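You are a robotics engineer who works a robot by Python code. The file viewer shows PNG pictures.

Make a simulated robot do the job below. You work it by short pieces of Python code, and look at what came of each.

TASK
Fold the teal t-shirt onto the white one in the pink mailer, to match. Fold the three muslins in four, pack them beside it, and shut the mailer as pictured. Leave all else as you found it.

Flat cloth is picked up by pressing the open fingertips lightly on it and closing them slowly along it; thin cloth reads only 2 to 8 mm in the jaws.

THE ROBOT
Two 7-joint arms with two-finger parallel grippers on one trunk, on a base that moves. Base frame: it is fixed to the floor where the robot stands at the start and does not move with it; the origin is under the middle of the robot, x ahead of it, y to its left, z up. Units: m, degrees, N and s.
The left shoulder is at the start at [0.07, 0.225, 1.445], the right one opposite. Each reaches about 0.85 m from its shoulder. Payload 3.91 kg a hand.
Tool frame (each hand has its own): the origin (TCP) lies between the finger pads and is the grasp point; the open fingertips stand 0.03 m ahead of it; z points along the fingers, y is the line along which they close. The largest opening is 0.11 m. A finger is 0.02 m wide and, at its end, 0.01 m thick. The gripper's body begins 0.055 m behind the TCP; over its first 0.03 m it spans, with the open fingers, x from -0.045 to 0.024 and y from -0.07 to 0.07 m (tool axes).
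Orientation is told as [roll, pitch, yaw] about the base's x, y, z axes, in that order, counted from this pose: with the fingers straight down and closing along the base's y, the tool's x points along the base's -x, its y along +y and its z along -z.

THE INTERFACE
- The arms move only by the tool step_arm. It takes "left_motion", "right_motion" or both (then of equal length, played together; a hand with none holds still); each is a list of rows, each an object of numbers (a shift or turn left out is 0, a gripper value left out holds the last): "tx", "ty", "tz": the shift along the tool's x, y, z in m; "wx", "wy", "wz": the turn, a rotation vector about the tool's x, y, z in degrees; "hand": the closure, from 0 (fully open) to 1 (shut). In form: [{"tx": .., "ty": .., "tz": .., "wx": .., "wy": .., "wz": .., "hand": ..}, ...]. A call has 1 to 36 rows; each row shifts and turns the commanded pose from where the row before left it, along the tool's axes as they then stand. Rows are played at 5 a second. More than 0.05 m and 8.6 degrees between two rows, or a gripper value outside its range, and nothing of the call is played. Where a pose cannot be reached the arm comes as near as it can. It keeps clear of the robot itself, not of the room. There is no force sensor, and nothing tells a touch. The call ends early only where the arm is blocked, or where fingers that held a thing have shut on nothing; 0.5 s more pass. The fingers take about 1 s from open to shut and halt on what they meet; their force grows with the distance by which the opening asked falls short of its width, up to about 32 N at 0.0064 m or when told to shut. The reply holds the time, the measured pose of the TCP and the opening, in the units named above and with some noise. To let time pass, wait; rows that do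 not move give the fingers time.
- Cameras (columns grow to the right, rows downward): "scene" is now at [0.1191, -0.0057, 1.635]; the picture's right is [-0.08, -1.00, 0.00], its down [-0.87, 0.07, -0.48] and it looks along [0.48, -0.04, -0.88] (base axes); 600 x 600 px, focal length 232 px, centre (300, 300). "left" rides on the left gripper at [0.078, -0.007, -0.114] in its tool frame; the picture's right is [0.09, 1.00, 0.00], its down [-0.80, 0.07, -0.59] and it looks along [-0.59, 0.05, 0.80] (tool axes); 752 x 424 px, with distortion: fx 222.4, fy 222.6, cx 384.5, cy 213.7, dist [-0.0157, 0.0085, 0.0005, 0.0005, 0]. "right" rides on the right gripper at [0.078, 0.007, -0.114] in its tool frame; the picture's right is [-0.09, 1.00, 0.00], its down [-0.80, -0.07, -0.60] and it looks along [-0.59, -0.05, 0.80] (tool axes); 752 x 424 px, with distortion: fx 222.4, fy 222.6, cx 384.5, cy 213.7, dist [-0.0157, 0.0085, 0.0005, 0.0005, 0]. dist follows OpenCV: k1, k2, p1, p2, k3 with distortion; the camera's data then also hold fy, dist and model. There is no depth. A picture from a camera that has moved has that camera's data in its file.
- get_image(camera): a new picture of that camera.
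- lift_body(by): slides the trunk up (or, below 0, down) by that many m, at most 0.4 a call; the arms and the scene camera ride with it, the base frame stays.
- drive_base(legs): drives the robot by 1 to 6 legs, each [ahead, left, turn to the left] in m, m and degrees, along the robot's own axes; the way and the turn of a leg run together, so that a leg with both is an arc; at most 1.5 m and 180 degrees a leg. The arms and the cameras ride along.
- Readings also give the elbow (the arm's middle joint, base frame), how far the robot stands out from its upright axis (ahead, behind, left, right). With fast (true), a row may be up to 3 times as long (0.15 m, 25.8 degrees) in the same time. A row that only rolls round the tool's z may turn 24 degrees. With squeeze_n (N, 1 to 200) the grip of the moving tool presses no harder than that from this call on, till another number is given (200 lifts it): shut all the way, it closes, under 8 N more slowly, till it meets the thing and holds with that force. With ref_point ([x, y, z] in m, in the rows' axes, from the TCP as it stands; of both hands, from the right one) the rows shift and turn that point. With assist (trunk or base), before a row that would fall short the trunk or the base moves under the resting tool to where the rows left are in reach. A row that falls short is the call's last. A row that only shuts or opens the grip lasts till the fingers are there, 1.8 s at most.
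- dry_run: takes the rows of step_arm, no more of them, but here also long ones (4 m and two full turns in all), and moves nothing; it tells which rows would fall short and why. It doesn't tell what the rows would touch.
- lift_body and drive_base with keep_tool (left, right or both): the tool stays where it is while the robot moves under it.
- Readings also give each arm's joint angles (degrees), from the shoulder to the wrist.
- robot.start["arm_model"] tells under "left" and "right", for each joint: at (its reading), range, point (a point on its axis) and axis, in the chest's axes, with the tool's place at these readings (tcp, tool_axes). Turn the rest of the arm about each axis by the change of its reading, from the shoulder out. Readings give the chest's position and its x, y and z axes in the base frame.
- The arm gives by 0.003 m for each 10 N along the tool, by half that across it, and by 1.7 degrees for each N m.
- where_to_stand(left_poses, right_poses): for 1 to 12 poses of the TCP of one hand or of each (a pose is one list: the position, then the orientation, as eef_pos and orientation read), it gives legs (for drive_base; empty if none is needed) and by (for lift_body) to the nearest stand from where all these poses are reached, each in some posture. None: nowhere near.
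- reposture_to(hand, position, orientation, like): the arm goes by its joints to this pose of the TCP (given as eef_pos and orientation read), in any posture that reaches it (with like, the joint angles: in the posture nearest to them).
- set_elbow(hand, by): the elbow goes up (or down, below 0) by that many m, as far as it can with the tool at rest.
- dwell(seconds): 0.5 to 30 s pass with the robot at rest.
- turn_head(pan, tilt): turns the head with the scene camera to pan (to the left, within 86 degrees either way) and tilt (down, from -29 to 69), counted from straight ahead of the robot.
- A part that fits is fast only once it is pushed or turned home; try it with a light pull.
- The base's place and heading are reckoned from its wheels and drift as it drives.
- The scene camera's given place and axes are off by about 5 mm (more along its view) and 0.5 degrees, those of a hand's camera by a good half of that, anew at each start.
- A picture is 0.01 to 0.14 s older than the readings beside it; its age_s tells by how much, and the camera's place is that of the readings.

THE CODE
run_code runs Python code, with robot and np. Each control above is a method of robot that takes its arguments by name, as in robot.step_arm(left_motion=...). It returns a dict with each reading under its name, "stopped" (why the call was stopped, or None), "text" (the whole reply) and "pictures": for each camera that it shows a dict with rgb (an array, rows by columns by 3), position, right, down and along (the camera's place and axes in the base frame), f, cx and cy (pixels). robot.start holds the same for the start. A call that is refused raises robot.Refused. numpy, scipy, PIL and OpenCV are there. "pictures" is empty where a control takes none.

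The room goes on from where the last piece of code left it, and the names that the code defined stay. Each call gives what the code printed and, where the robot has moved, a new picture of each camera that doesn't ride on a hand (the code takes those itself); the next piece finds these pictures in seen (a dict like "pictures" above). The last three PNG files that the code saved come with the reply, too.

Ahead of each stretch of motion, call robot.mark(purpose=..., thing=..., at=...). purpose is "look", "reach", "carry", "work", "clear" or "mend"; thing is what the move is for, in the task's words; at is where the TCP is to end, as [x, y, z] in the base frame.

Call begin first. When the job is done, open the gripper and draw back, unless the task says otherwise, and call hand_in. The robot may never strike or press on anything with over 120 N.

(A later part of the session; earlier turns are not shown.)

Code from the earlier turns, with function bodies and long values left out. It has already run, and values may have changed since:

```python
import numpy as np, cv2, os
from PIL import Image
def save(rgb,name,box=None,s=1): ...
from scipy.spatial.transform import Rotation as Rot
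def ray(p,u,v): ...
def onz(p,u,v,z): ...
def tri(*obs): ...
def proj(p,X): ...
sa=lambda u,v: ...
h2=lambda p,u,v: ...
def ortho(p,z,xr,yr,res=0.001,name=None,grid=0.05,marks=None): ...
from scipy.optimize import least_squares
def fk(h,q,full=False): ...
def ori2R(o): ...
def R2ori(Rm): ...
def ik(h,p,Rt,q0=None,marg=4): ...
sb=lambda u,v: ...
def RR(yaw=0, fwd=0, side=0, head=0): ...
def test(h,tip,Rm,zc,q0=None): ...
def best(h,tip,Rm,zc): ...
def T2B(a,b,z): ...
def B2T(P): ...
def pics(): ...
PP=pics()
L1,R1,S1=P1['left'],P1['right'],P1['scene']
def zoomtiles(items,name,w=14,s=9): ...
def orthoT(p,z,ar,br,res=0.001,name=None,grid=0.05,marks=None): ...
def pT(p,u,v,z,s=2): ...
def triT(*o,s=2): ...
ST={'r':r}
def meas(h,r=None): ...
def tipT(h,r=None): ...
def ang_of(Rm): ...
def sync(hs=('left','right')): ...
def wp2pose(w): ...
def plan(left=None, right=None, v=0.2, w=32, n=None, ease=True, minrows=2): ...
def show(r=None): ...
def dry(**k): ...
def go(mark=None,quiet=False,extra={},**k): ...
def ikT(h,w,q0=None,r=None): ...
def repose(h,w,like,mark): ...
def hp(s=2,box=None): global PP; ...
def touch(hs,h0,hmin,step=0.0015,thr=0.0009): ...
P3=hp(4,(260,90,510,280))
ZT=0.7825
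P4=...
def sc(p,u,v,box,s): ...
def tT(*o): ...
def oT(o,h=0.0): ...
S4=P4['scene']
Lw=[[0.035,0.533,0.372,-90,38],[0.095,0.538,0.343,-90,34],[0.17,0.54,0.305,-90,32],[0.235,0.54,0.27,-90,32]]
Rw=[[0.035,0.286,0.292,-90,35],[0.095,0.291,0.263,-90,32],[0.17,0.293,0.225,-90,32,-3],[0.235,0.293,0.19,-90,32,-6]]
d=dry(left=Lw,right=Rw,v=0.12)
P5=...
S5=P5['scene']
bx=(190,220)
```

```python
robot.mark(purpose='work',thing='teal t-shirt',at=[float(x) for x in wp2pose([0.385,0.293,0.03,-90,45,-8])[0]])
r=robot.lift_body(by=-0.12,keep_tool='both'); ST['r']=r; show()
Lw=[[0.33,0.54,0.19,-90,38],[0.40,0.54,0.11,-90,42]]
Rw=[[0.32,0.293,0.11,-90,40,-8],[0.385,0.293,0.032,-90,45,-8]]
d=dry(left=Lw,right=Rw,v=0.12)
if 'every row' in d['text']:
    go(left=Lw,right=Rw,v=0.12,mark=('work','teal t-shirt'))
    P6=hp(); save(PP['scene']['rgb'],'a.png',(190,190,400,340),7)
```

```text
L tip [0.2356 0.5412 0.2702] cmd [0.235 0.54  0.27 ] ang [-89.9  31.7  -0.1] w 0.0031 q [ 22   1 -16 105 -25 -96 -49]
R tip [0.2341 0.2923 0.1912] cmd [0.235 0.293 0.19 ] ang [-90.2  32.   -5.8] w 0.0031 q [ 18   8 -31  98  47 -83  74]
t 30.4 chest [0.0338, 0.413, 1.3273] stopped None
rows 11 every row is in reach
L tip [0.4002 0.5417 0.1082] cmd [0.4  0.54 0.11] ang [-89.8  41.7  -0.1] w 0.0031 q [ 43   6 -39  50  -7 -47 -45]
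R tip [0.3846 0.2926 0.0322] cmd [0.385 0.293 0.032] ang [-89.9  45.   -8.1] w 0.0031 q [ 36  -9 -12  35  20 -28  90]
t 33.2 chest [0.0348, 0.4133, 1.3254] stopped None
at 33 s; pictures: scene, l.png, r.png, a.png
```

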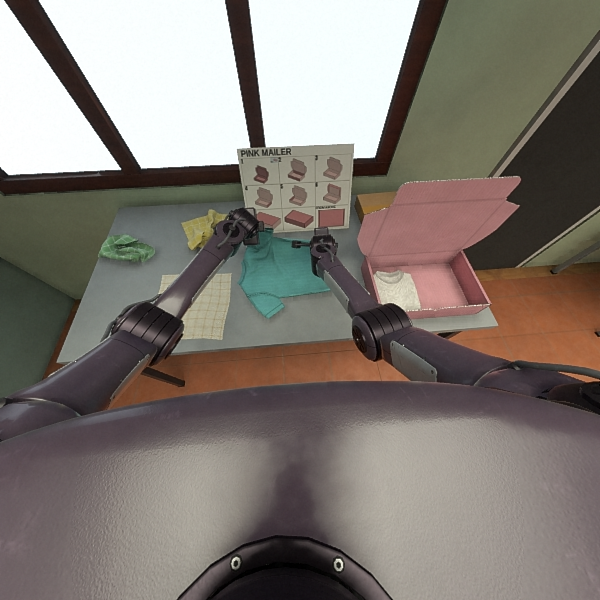

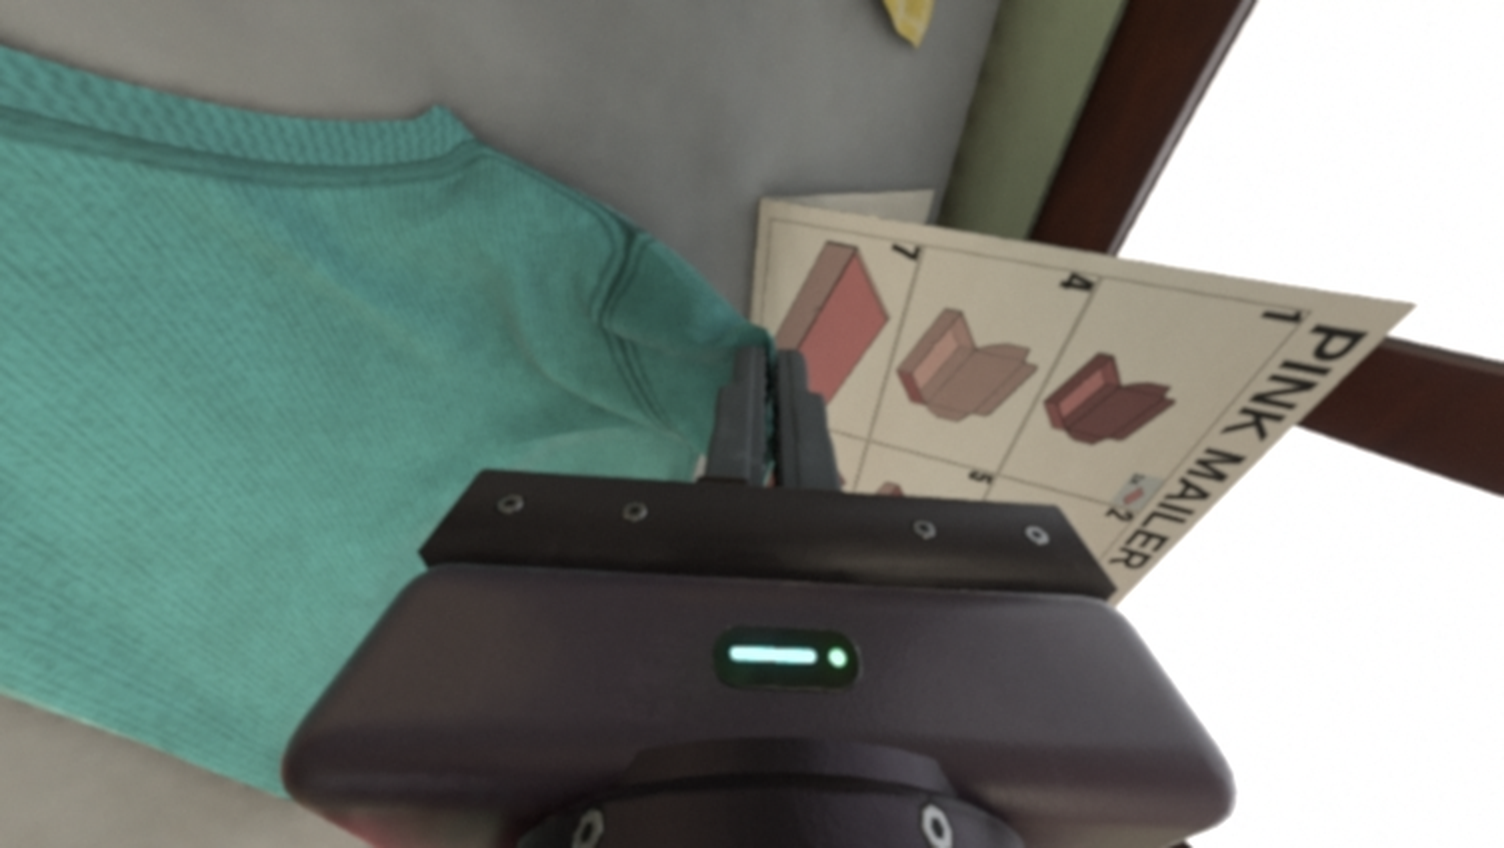

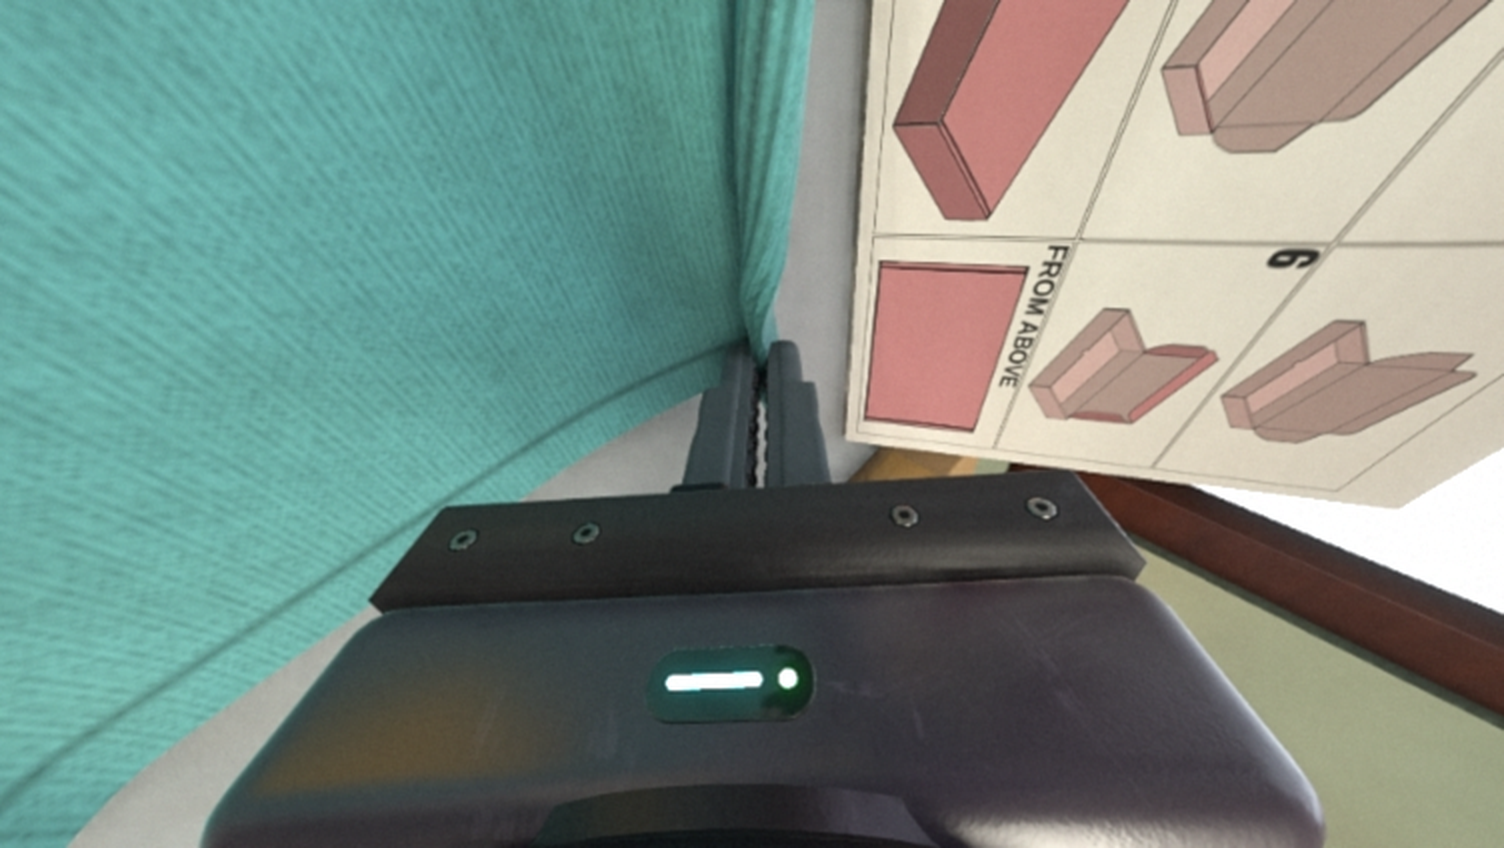

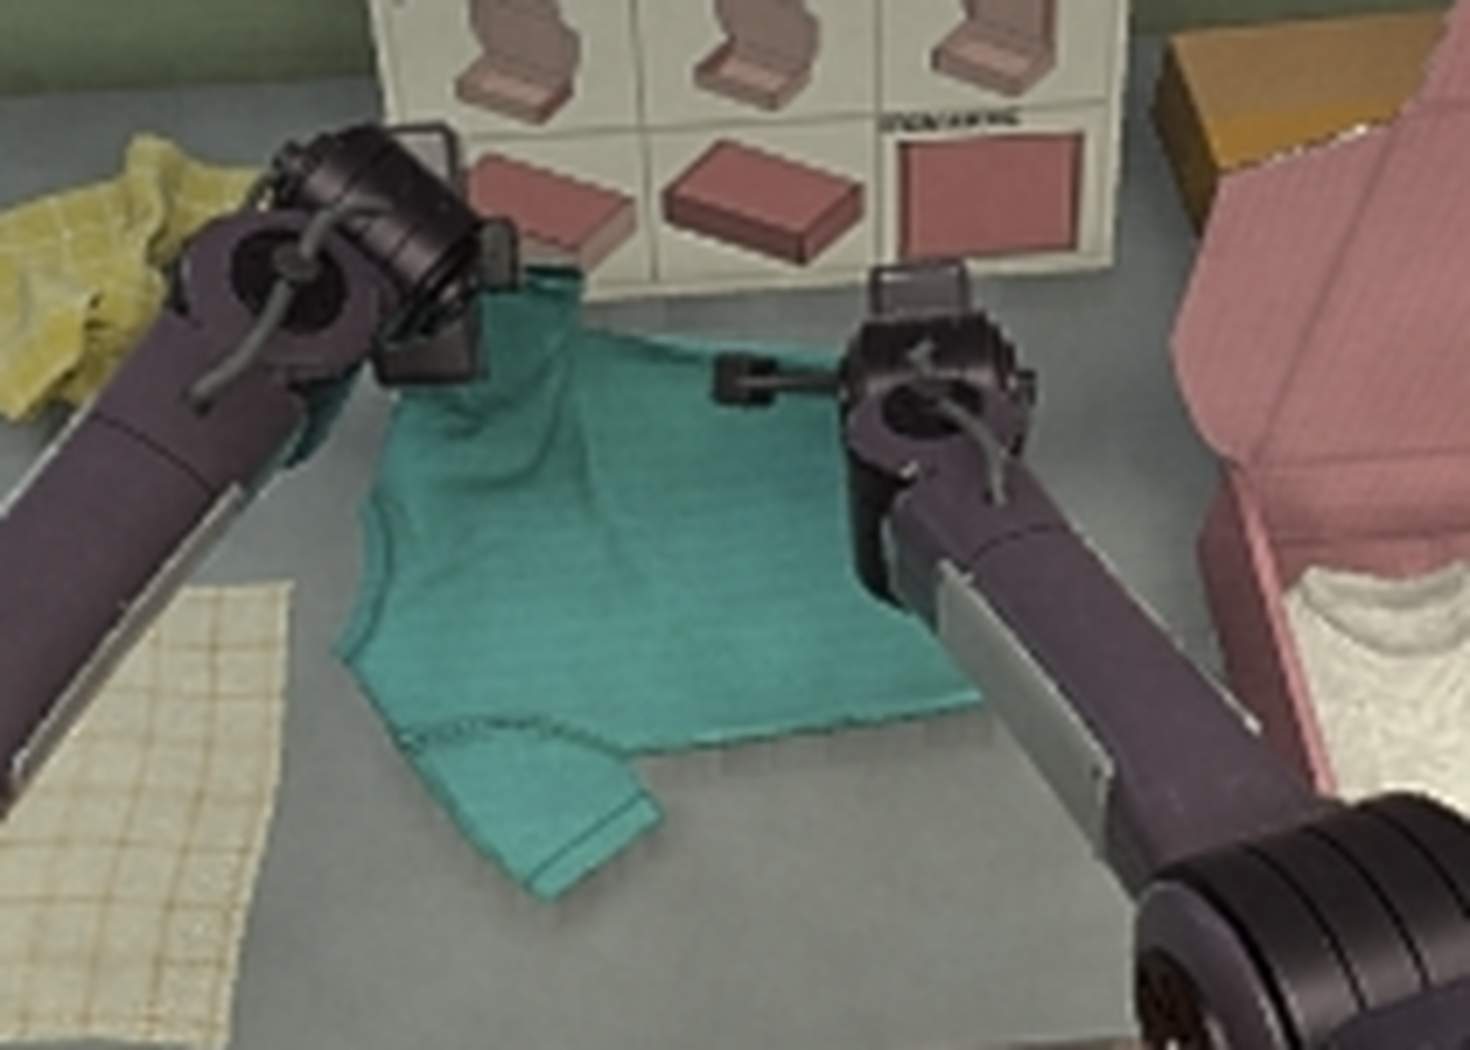

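```python
def tealmask(rgb):
    f=np.asarray(rgb).astype(float); return np.clip(((f[...,1]-f[...,0])/(f[...,1]+10)-0.12)/0.2,0,1)
def corr(p,x):
    q=dict(p); M=np.array([p['right'],p['down'],p['along']]).T
    M2=M@Rot.from_rotvec(np.radians(x[:3])).as_matrix()
    q['right'],q['down'],q['along']=M2.T; q['position']=np.array(p['position'])+M@np.array(x[3:]); return q
tr={'cufftop':(0.029,0.498),'cuffbot':(0.076,0.425),'colN':(0.199,0.590),'colF':(0.292,0.589),'musFR':(0.293,0.647),'musNR':(0.034,0.662),'hemF':(0.383,0.226),'tab':(0.0,-0.265)}
uv={k:proj(S1,T2B(*v,ZT+0.002))[0] for k,v in tr.items()}
mus={k:B2T(onz(L1,(u+.5)/2-.5,(v+.5)/2-.5,ZT+0.001)).round(4) for k,(u,v) in dict(NR=(790,94),NL=(1183,158),FR=(743,435)).items()}; print(mus)
S5=P5['scene']
items=[(S1,*uv[k]) for k in tr]+[(S5,*proj(S5,T2B(*mus[k]))[0]) for k in ('NR','FR')]+[(P3['scene'],*proj(P3['scene'],T2B(*mus[k]))[0]) for k in ('NR','NL')]
zoomtiles(items,'z.png',w=7,s=18)
```

```text
{'NR': array([0.0348, 0.6644, 0.7835]), 'NL': array([0.0484, 0.9178, 0.7835]), 'FR': array([0.2918, 0.647 , 0.7835])}
at 33 s; pictures: z.png
```

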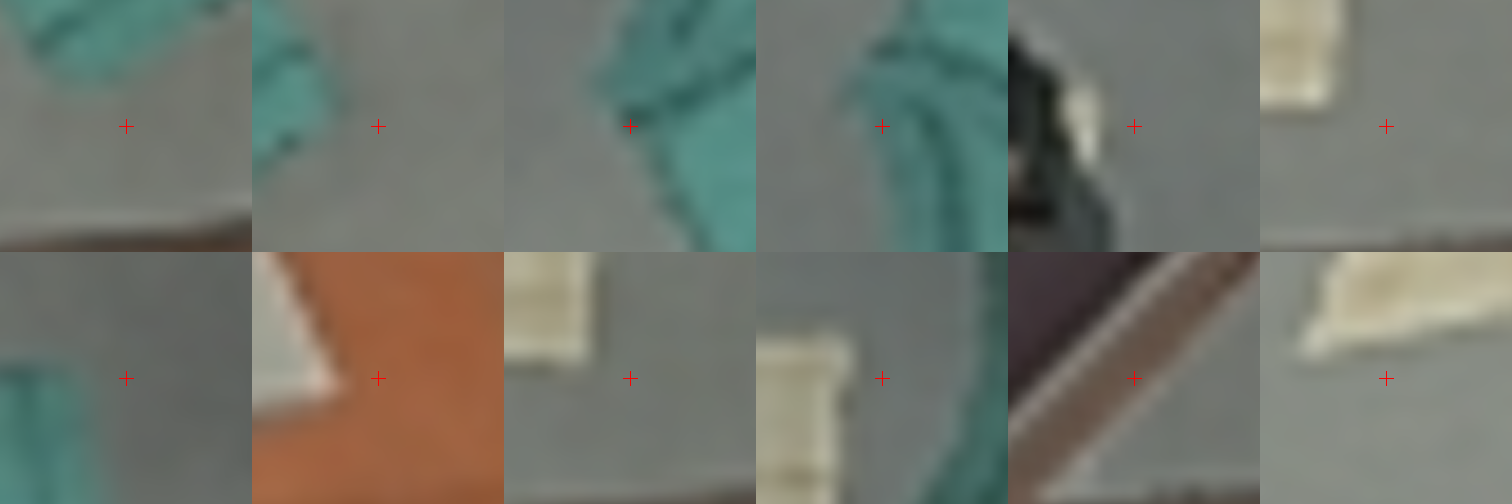

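```python
dat=[(S1,T2B(*tr[k],ZT+0.002),d) for k,d in dict(cufftop=(-2,-1.7),cuffbot=(-1.9,-1.3),colN=(-2.1,-2.2),colF=(-2,-2),musNR=(-2.6,-1),hemF=(-2.3,-.9),tab=(-2,.7)).items()]
dat+=[(S5,T2B(*mus['NR']),(-2.2,-.8)),(S5,T2B(*mus['FR']),(-1.6,-2.2)),(P3['scene'],T2B(*mus['NL']),(-4.3,-1.1))]
def f(x): return np.r_[np.concatenate([proj(corr(p,x),X)[0]-proj(p,X)[0]-d for p,X,d in dat])/0.5,x[:3]/0.5,x[3:]/0.006]
XS=least_squares(f,np.zeros(6),diff_step=None,x_scale=[.5]*3+[.005]*3).x; print(XS.round(4),f(XS).round(1))
def pics():
    d={c:robot.get_image(camera=c)['pictures'][c] for c in ('scene','left','right')}
    d['scene']=corr(d['scene'],XS); return d
P6['scene']=corr(P6['scene'],XS)
orthoT(P6['scene'],ZT+0.003,(0,0.5),(-0.05,0.7),0.0005,'a.png')
orthoT(P6['left'],ZT+0.003,(0.1,0.5),(0.2,0.7),0.0005,'b.png')
```

```text
[-0.1841  0.5726 -0.4533 -0.0026  0.0019  0.0064] [-0.3  1.2 -0.1  0.5 -0.1  1.4 -0.1  0.7 -0.1 -0.6  2.  -0.4 -0.2 -1.2
 -0.9 -1.  -1.2  0.9  1.1 -1.2 -0.4  1.1 -0.9 -0.4  0.3  1.1]
at 33 s; pictures: a.png, b.png
```

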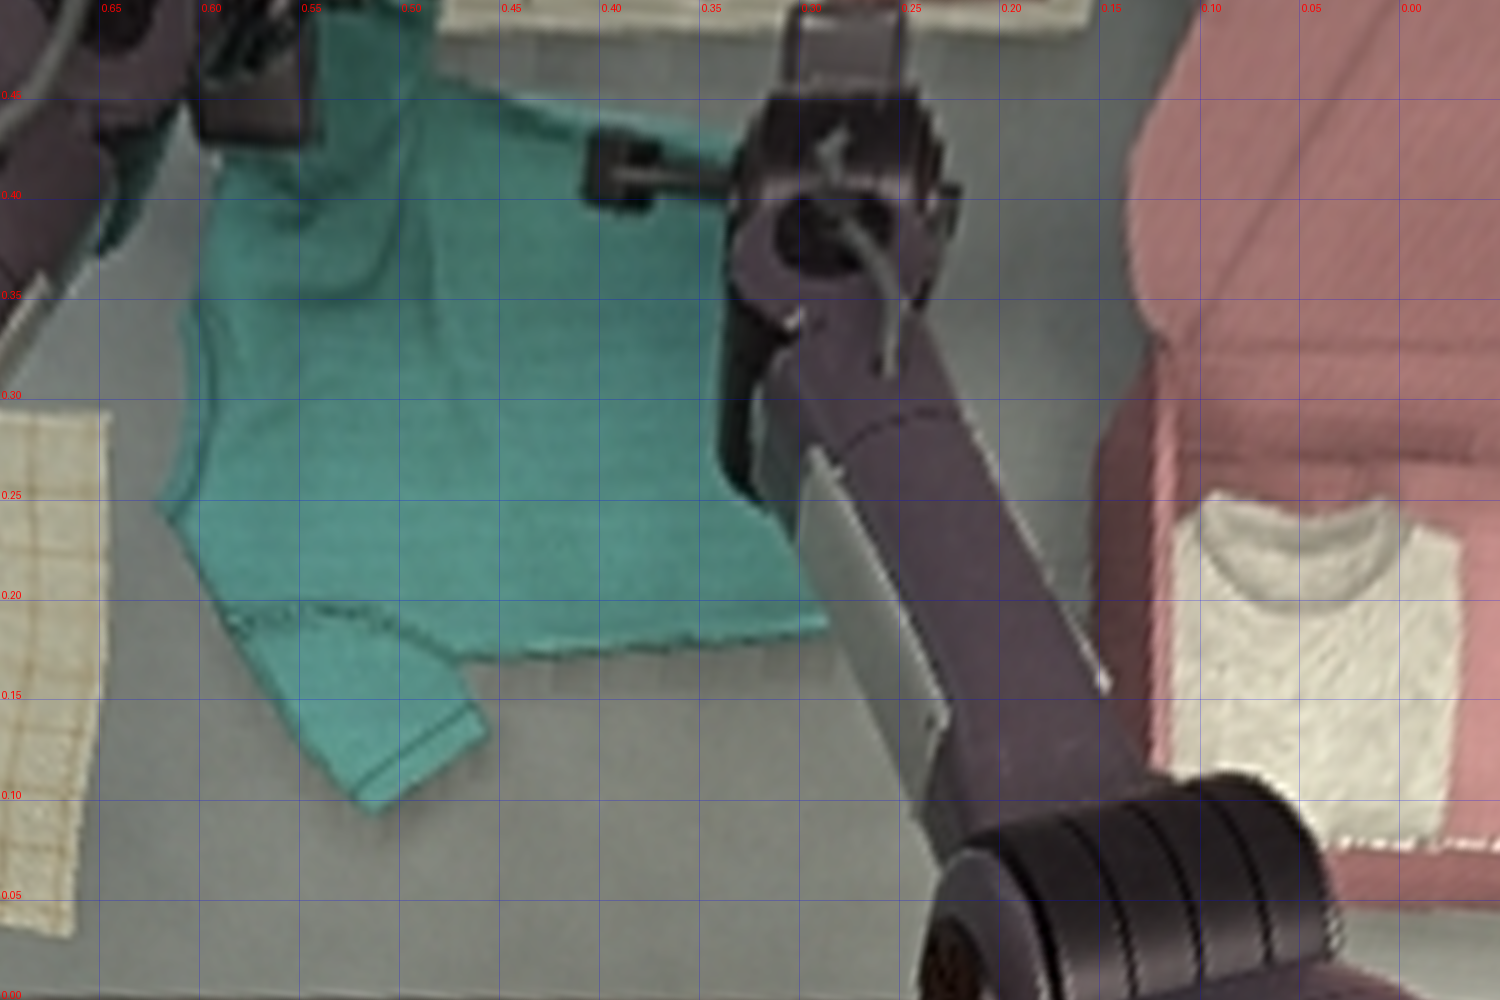

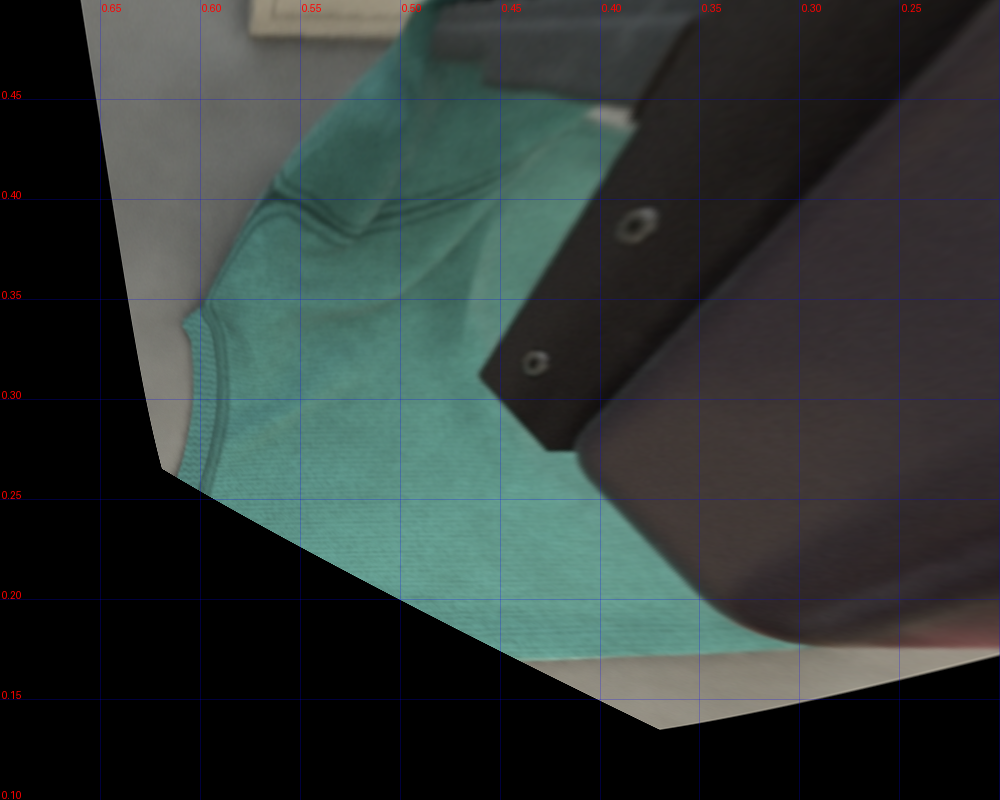

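```python
Lw=[[0.36,0.539,0.098,-90,43],[0.315,0.536,0.06,-90,45],[0.29,0.534,0.02,-90,45]]
Rw=[[0.386,0.293,0.025,-90,45,-8],[0.384,0.293,0.018,-90,45,-6],[0.381,0.293,0.014,-90,45,-5]]
go(left=Lw,right=Rw,v=0.1,mark=('work','teal t-shirt','left'))
P7=hp(); orthoT(PP['scene'],ZT+0.003,(0.05,0.5),(0.15,0.7),0.0005,'a.png')
```

```text
L tip [0.2894 0.5349 0.0192] cmd [0.29  0.534 0.02 ] ang [-89.8  44.7   0.1] w 0.0031 q [ 26  15 -52  67   9 -44 -42]
R tip [0.3802 0.2922 0.0141] cmd [0.381 0.293 0.014] ang [-90.   45.   -5.1] w 0.0031 q [ 36  -8 -10  33  15 -25  92]
t 35.4 chest [0.0343, 0.4132, 1.3253] stopped None
at 35 s; pictures: scene, l.png, r.png, a.png
```

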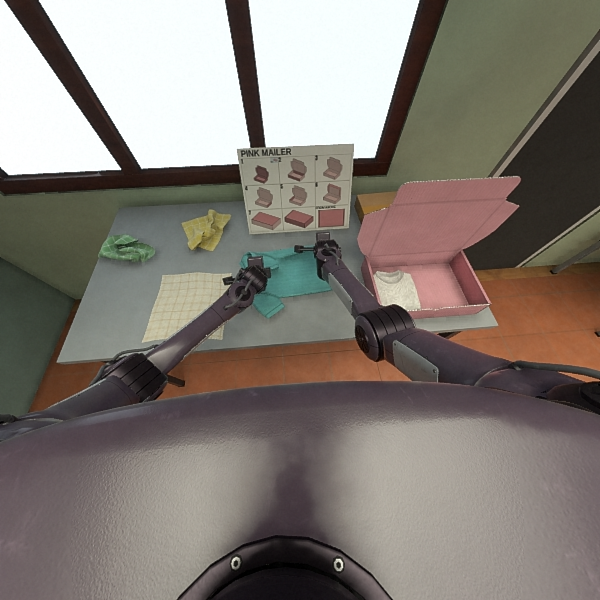

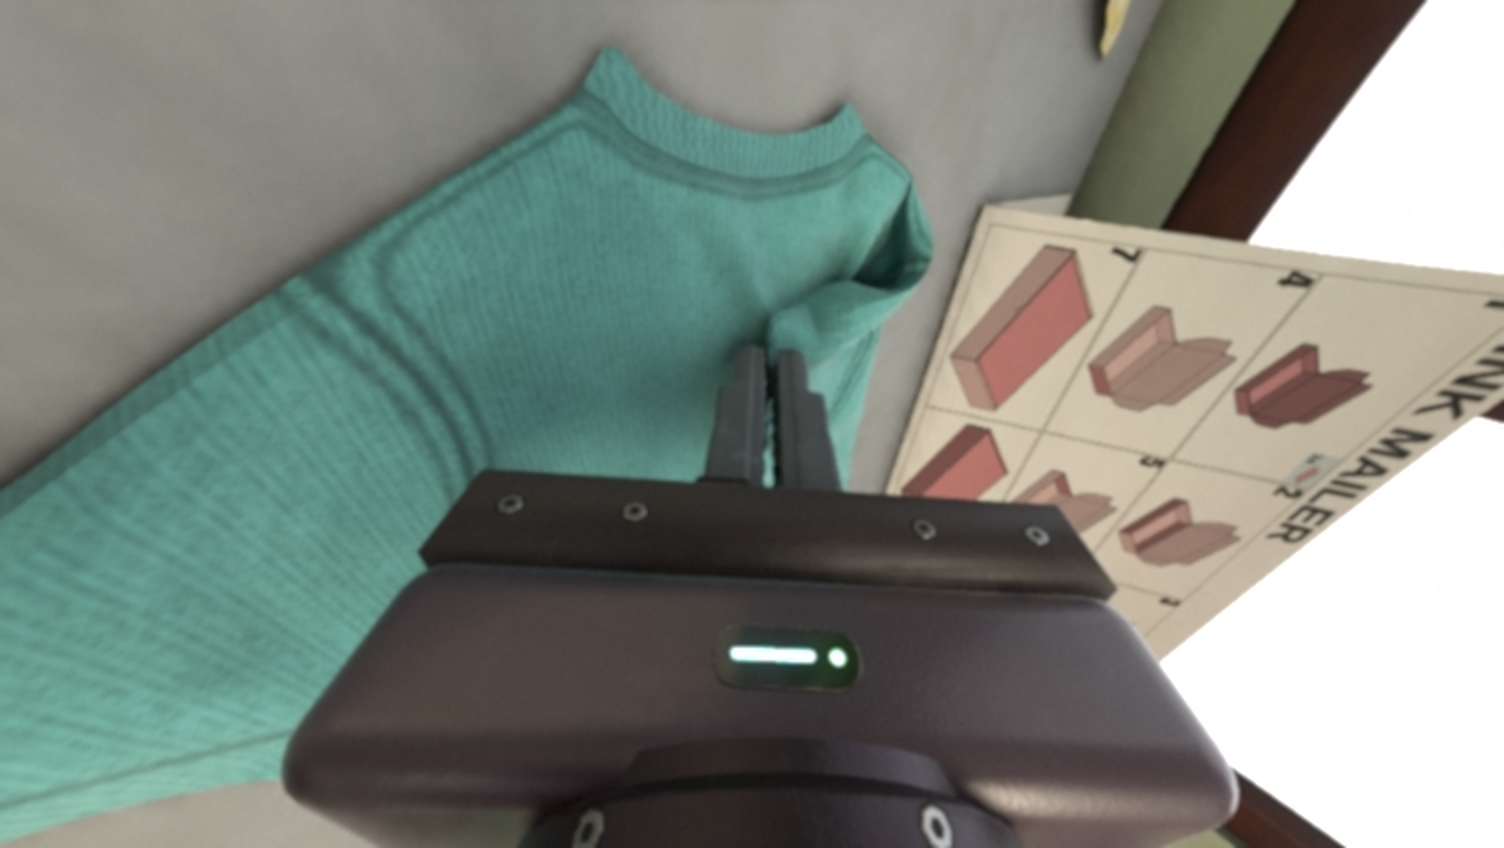

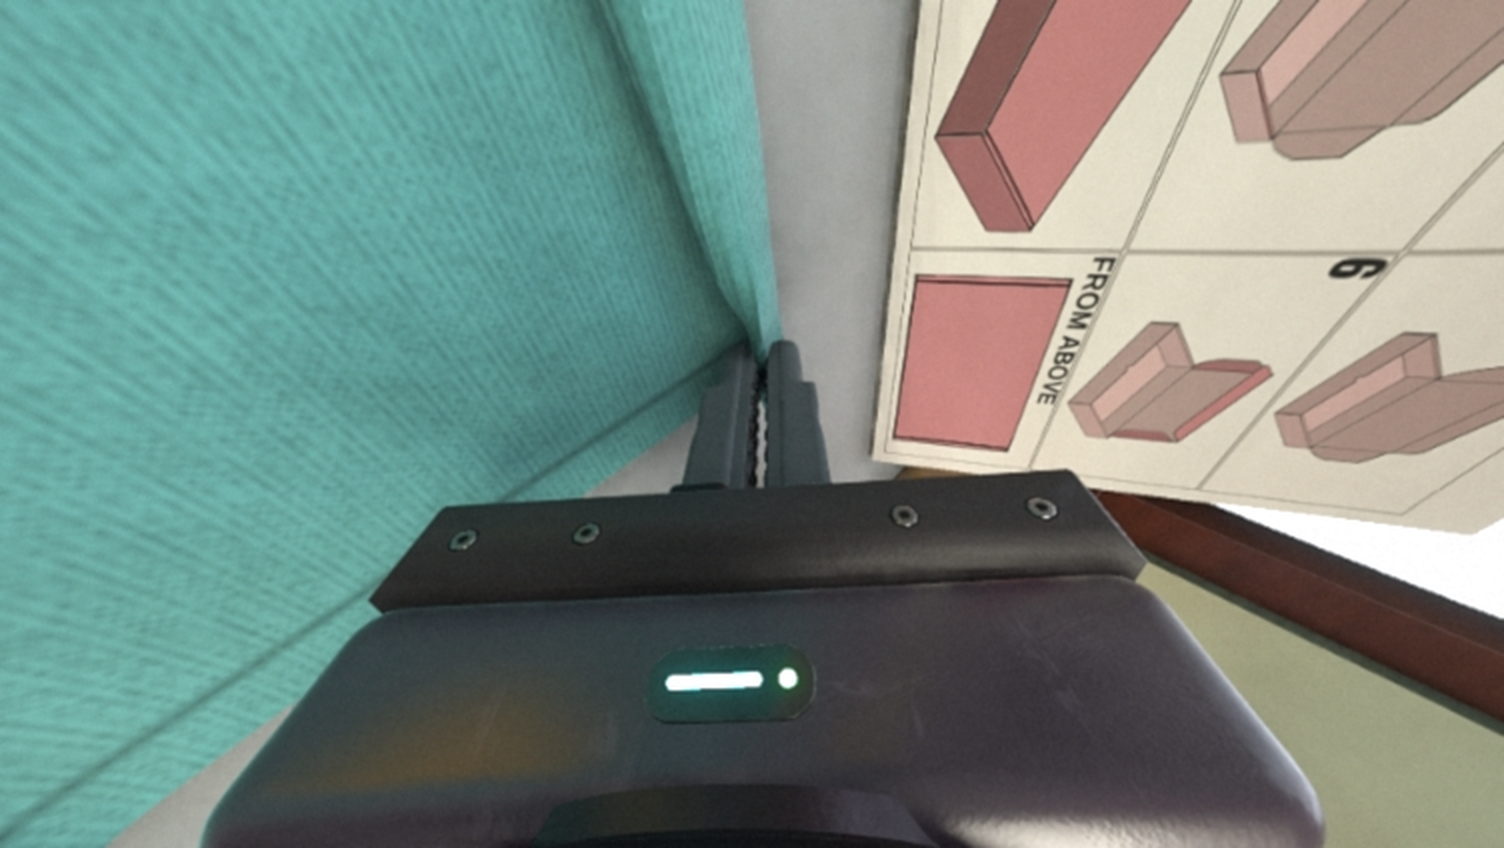

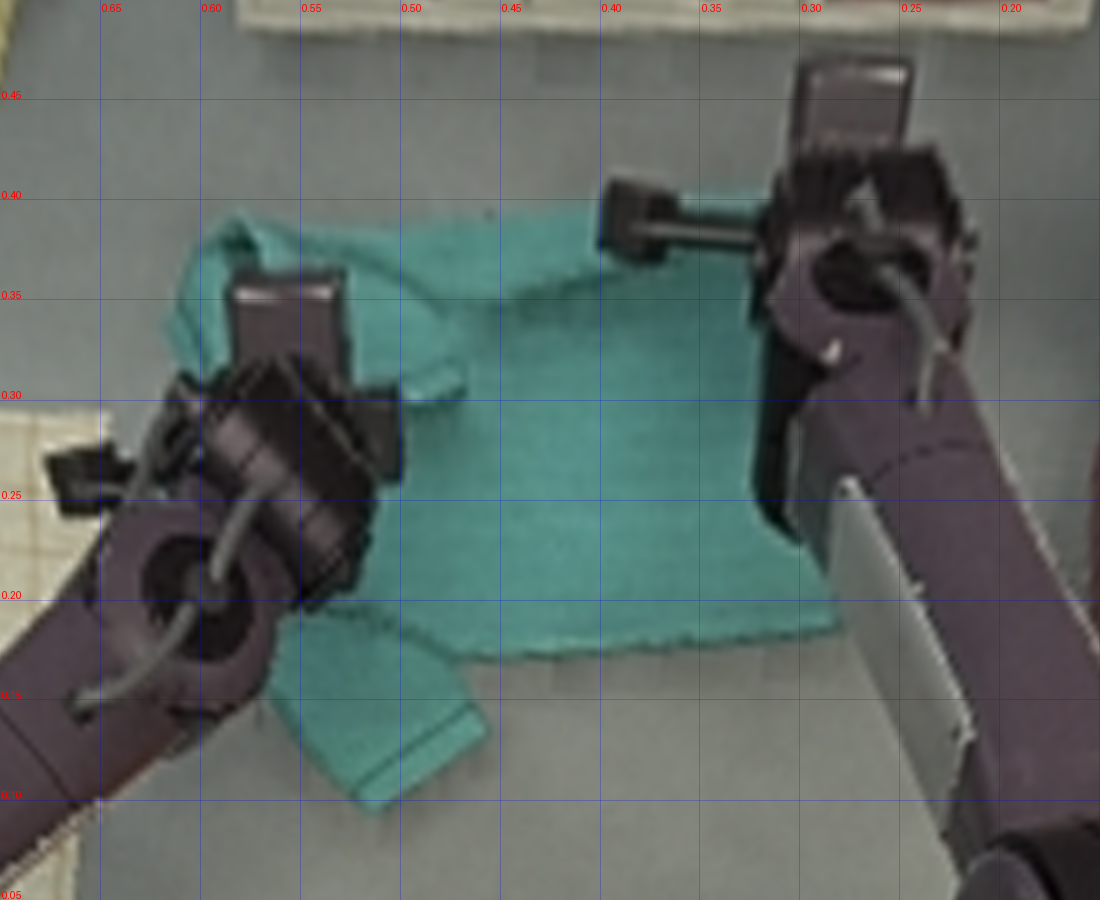

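```python
go(left=[0.266,0.533,0.018],right=[0.362,0.294,0.017],v=0.06,mark=('work','teal t-shirt','left'))
P8=pics()
go(left=[[0.272,0.533,0.024,None,None,None,0.02],[0.245,0.533,0.036,None,None,None,0.03],[0.19,0.535,0.08,-90,30,0,0.035],[0.12,0.53,0.13,-90,5,0,0.035]],
   right=[[0.368,0.294,0.023,None,None,None,0.02],[0.34,0.294,0.034,None,None,None,0.03],[0.28,0.294,0.075,-90,30,-3,0.035],[0.18,0.29,0.13,-90,5,0,0.035]],v=0.09,mark=('clear','teal t-shirt'),n=24)
P9=hp(); orthoT(PP['scene'],ZT+0.003,(0.05,0.5),(0.15,0.7),0.0005,'a.png')
```

```text
L tip [0.2659 0.5337 0.0171] cmd [0.266 0.533 0.018] ang [-89.8  44.6   0.1] w 0.0031 q [ 23  17 -53  72  12 -45 -42]
R tip [0.3612 0.2927 0.0172] cmd [0.362 0.294 0.017] ang [-89.9  45.   -5.1] w 0.0031 q [ 29  -7 -10  44  16 -29  89]
t 36.7 chest [0.0343, 0.4131, 1.3253] stopped None
L tip [0.1204 0.531  0.1295] cmd [0.12 0.53 0.13] ang [-90.    4.7  -0.2] w 0.0343 q [   8   -6  -13  100  -20 -105  -57]
R tip [0.1786 0.2895 0.1304] cmd [0.18 0.29 0.13] ang [-90.    4.9  -0.2] w 0.0335 q [  19    2  -19   89   28 -103   79]
t 42.0 chest [0.0336, 0.4128, 1.3246] stopped None
at 42 s; pictures: scene, l.png, r.png, a.png
```

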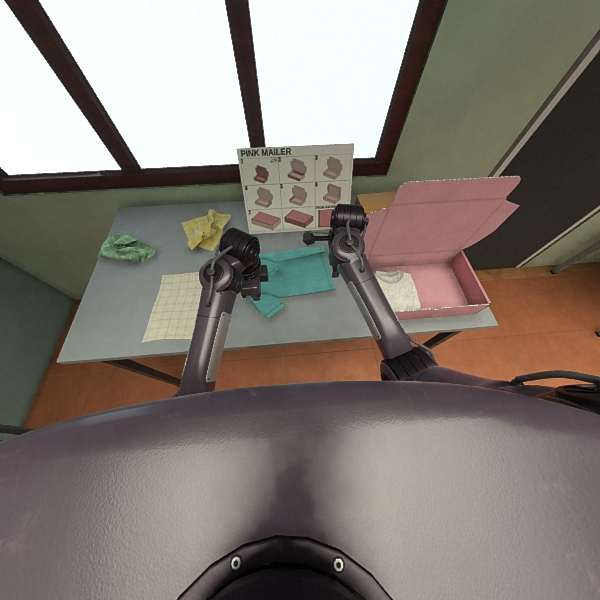

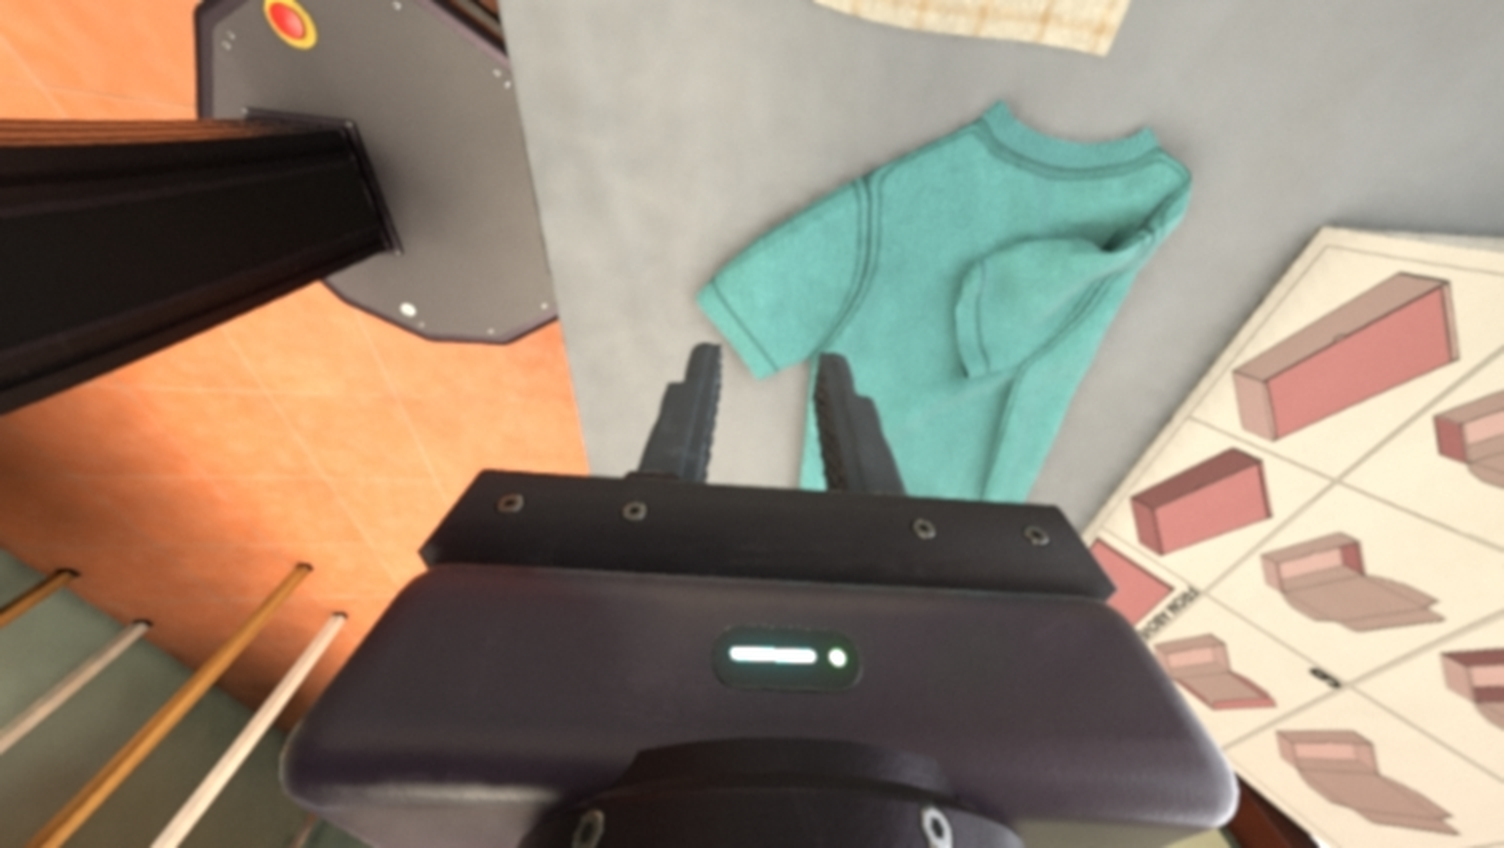

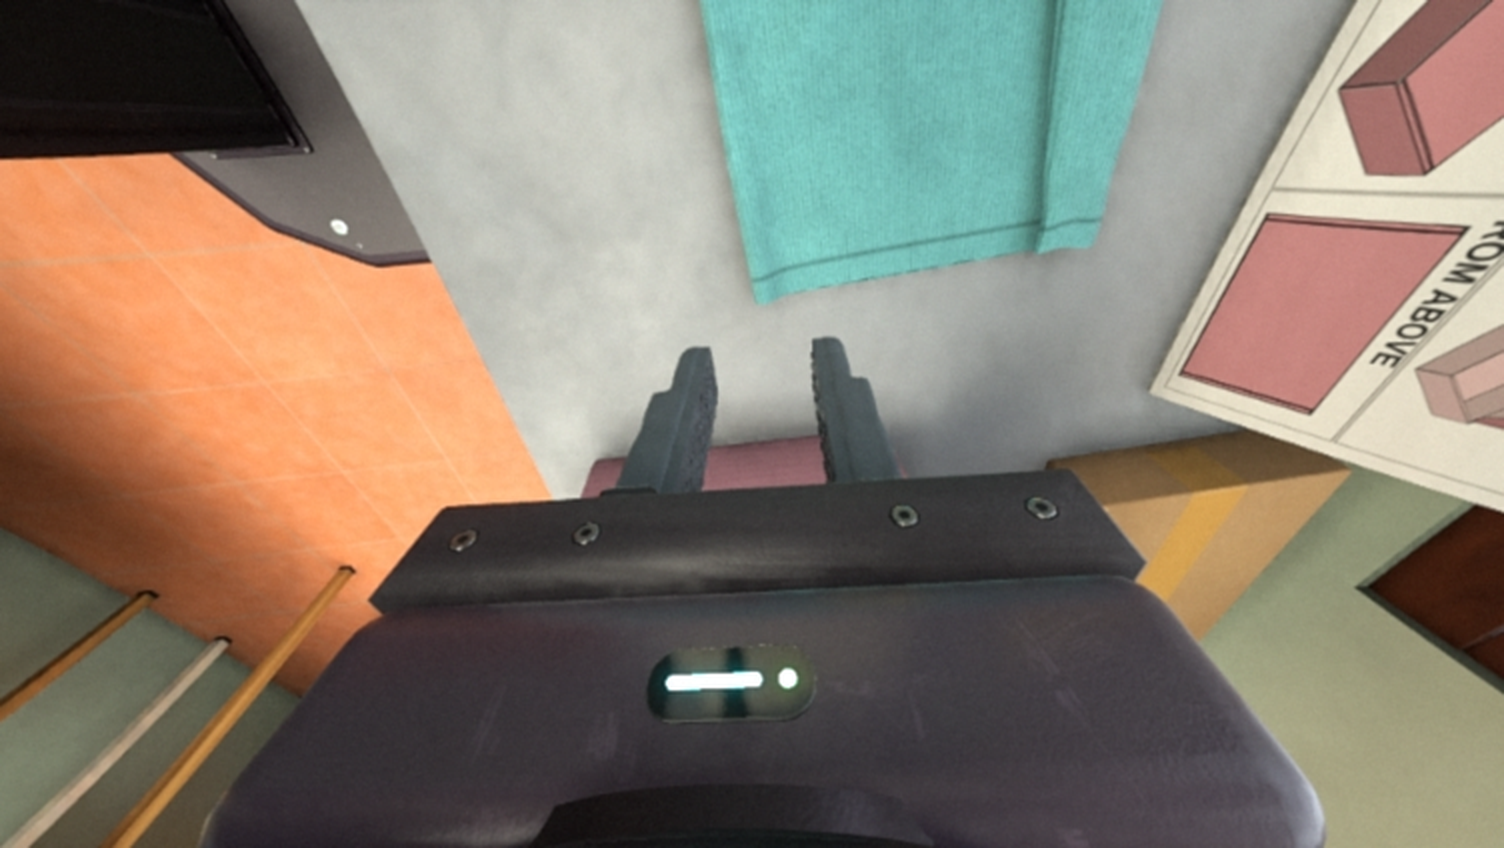

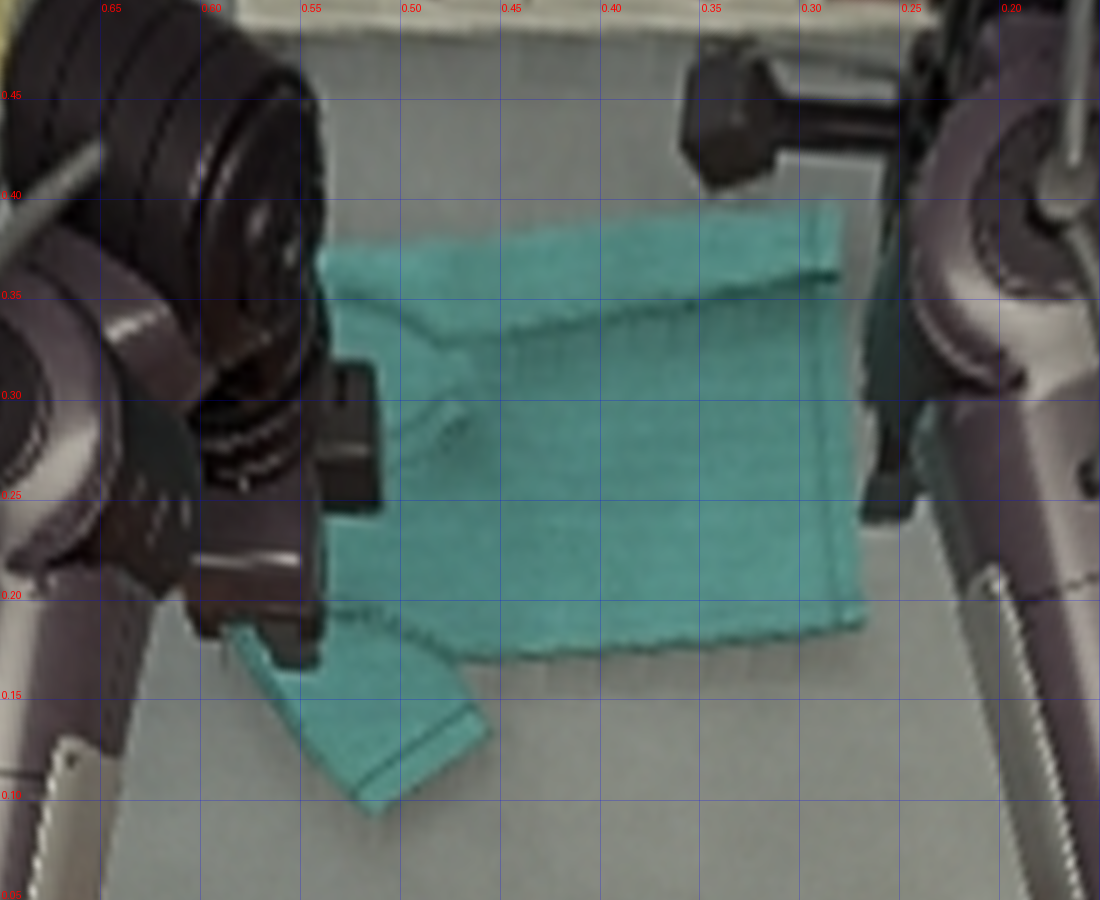

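```python
a=orthoT(P9['left'],ZT+0.004,(0.05,0.45),(0.33,0.66),0.0004)
b=orthoT(P9['right'],ZT+0.004,(0.05,0.45),(0.2,0.45),0.0004)
def hcat(ims,name):
    W=sum(i.width for i in ims); H=max(i.height for i in ims); o=Image.new('RGB',(W,H)); x=0
    for i in ims: o.paste(i,(x,0)); x+=i.width
    o.save(name)
hcat([a,b],'a.png')
print(oT(h2(P9['left'],697,298),0.003),oT(h2(P9['left'],760,380),0.003),oT(h2(P9['right'],759,304),0.003))
```

```text
[0.0876 0.5071 0.003 ] [0.131  0.4503 0.003 ] [0.1806 0.2651 0.003 ]
at 42 s; pictures: a.png
```

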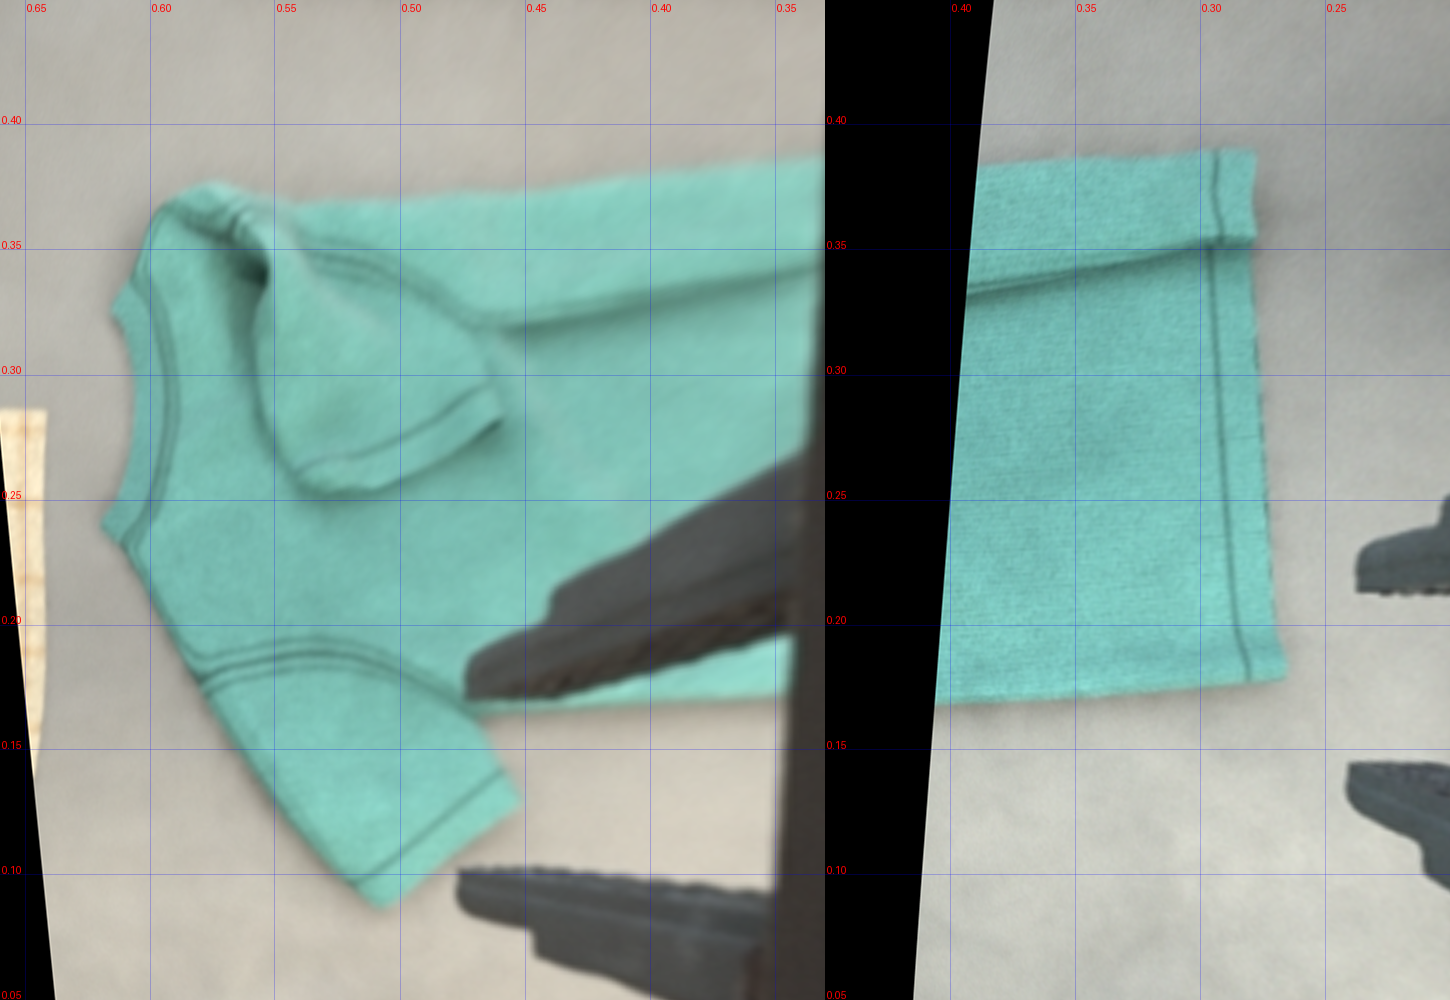

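```python
go(left=[[0.1,0.508,0.03,-90,0,0,0.035],[0.098,0.505,0.008],[0.098,0.505,-0.0017]],right=[[0.186,0.282,0.03,-90,0,0,0.033],[0.187,0.281,0.008],[0.187,0.281,-0.0017]],v=0.13,mark=('reach','teal t-shirt'))
go(left=[0.1135,None,None,None,None,None,0.0],right=[0.2015,None,None,None,None,None,0.0],n=8,ease=False,mark=('work','teal t-shirt'))
P10=hp(4,(260,90,510,280))
```

```text
L tip [9.840e-02 5.058e-01 2.000e-04] cmd [ 0.098   0.505  -0.0017] ang [-89.9   0.2   0. ] w 0.0343 q [  8  -2 -20  81 -18 -89 -51]
R tip [1.856e-01 2.801e-01 1.000e-04] cmd [ 0.187   0.281  -0.0017] ang [-90.   -0.   -0.1] w 0.0335 q [ 21  -6  -8  63  25 -85  74]
t 43.8 chest [0.0327, 0.4128, 1.3248] stopped None
L tip [1.129e-01 5.055e-01 2.000e-04] cmd [ 0.1135  0.505  -0.0017] ang [-89.9  -0.3  -0. ] w 0.0023 q [ 11  -3 -19  77 -18 -88 -52]
R tip [2.002e-01 2.808e-01 1.000e-04] cmd [ 0.2015  0.281  -0.0017] ang [-90.   -0.1   0. ] w 0.0027 q [ 25  -6  -7  58  24 -83  75]
t 45.7 chest [0.0323, 0.4128, 1.3246] stopped None
at 46 s; pictures: scene, l.png, r.png
```

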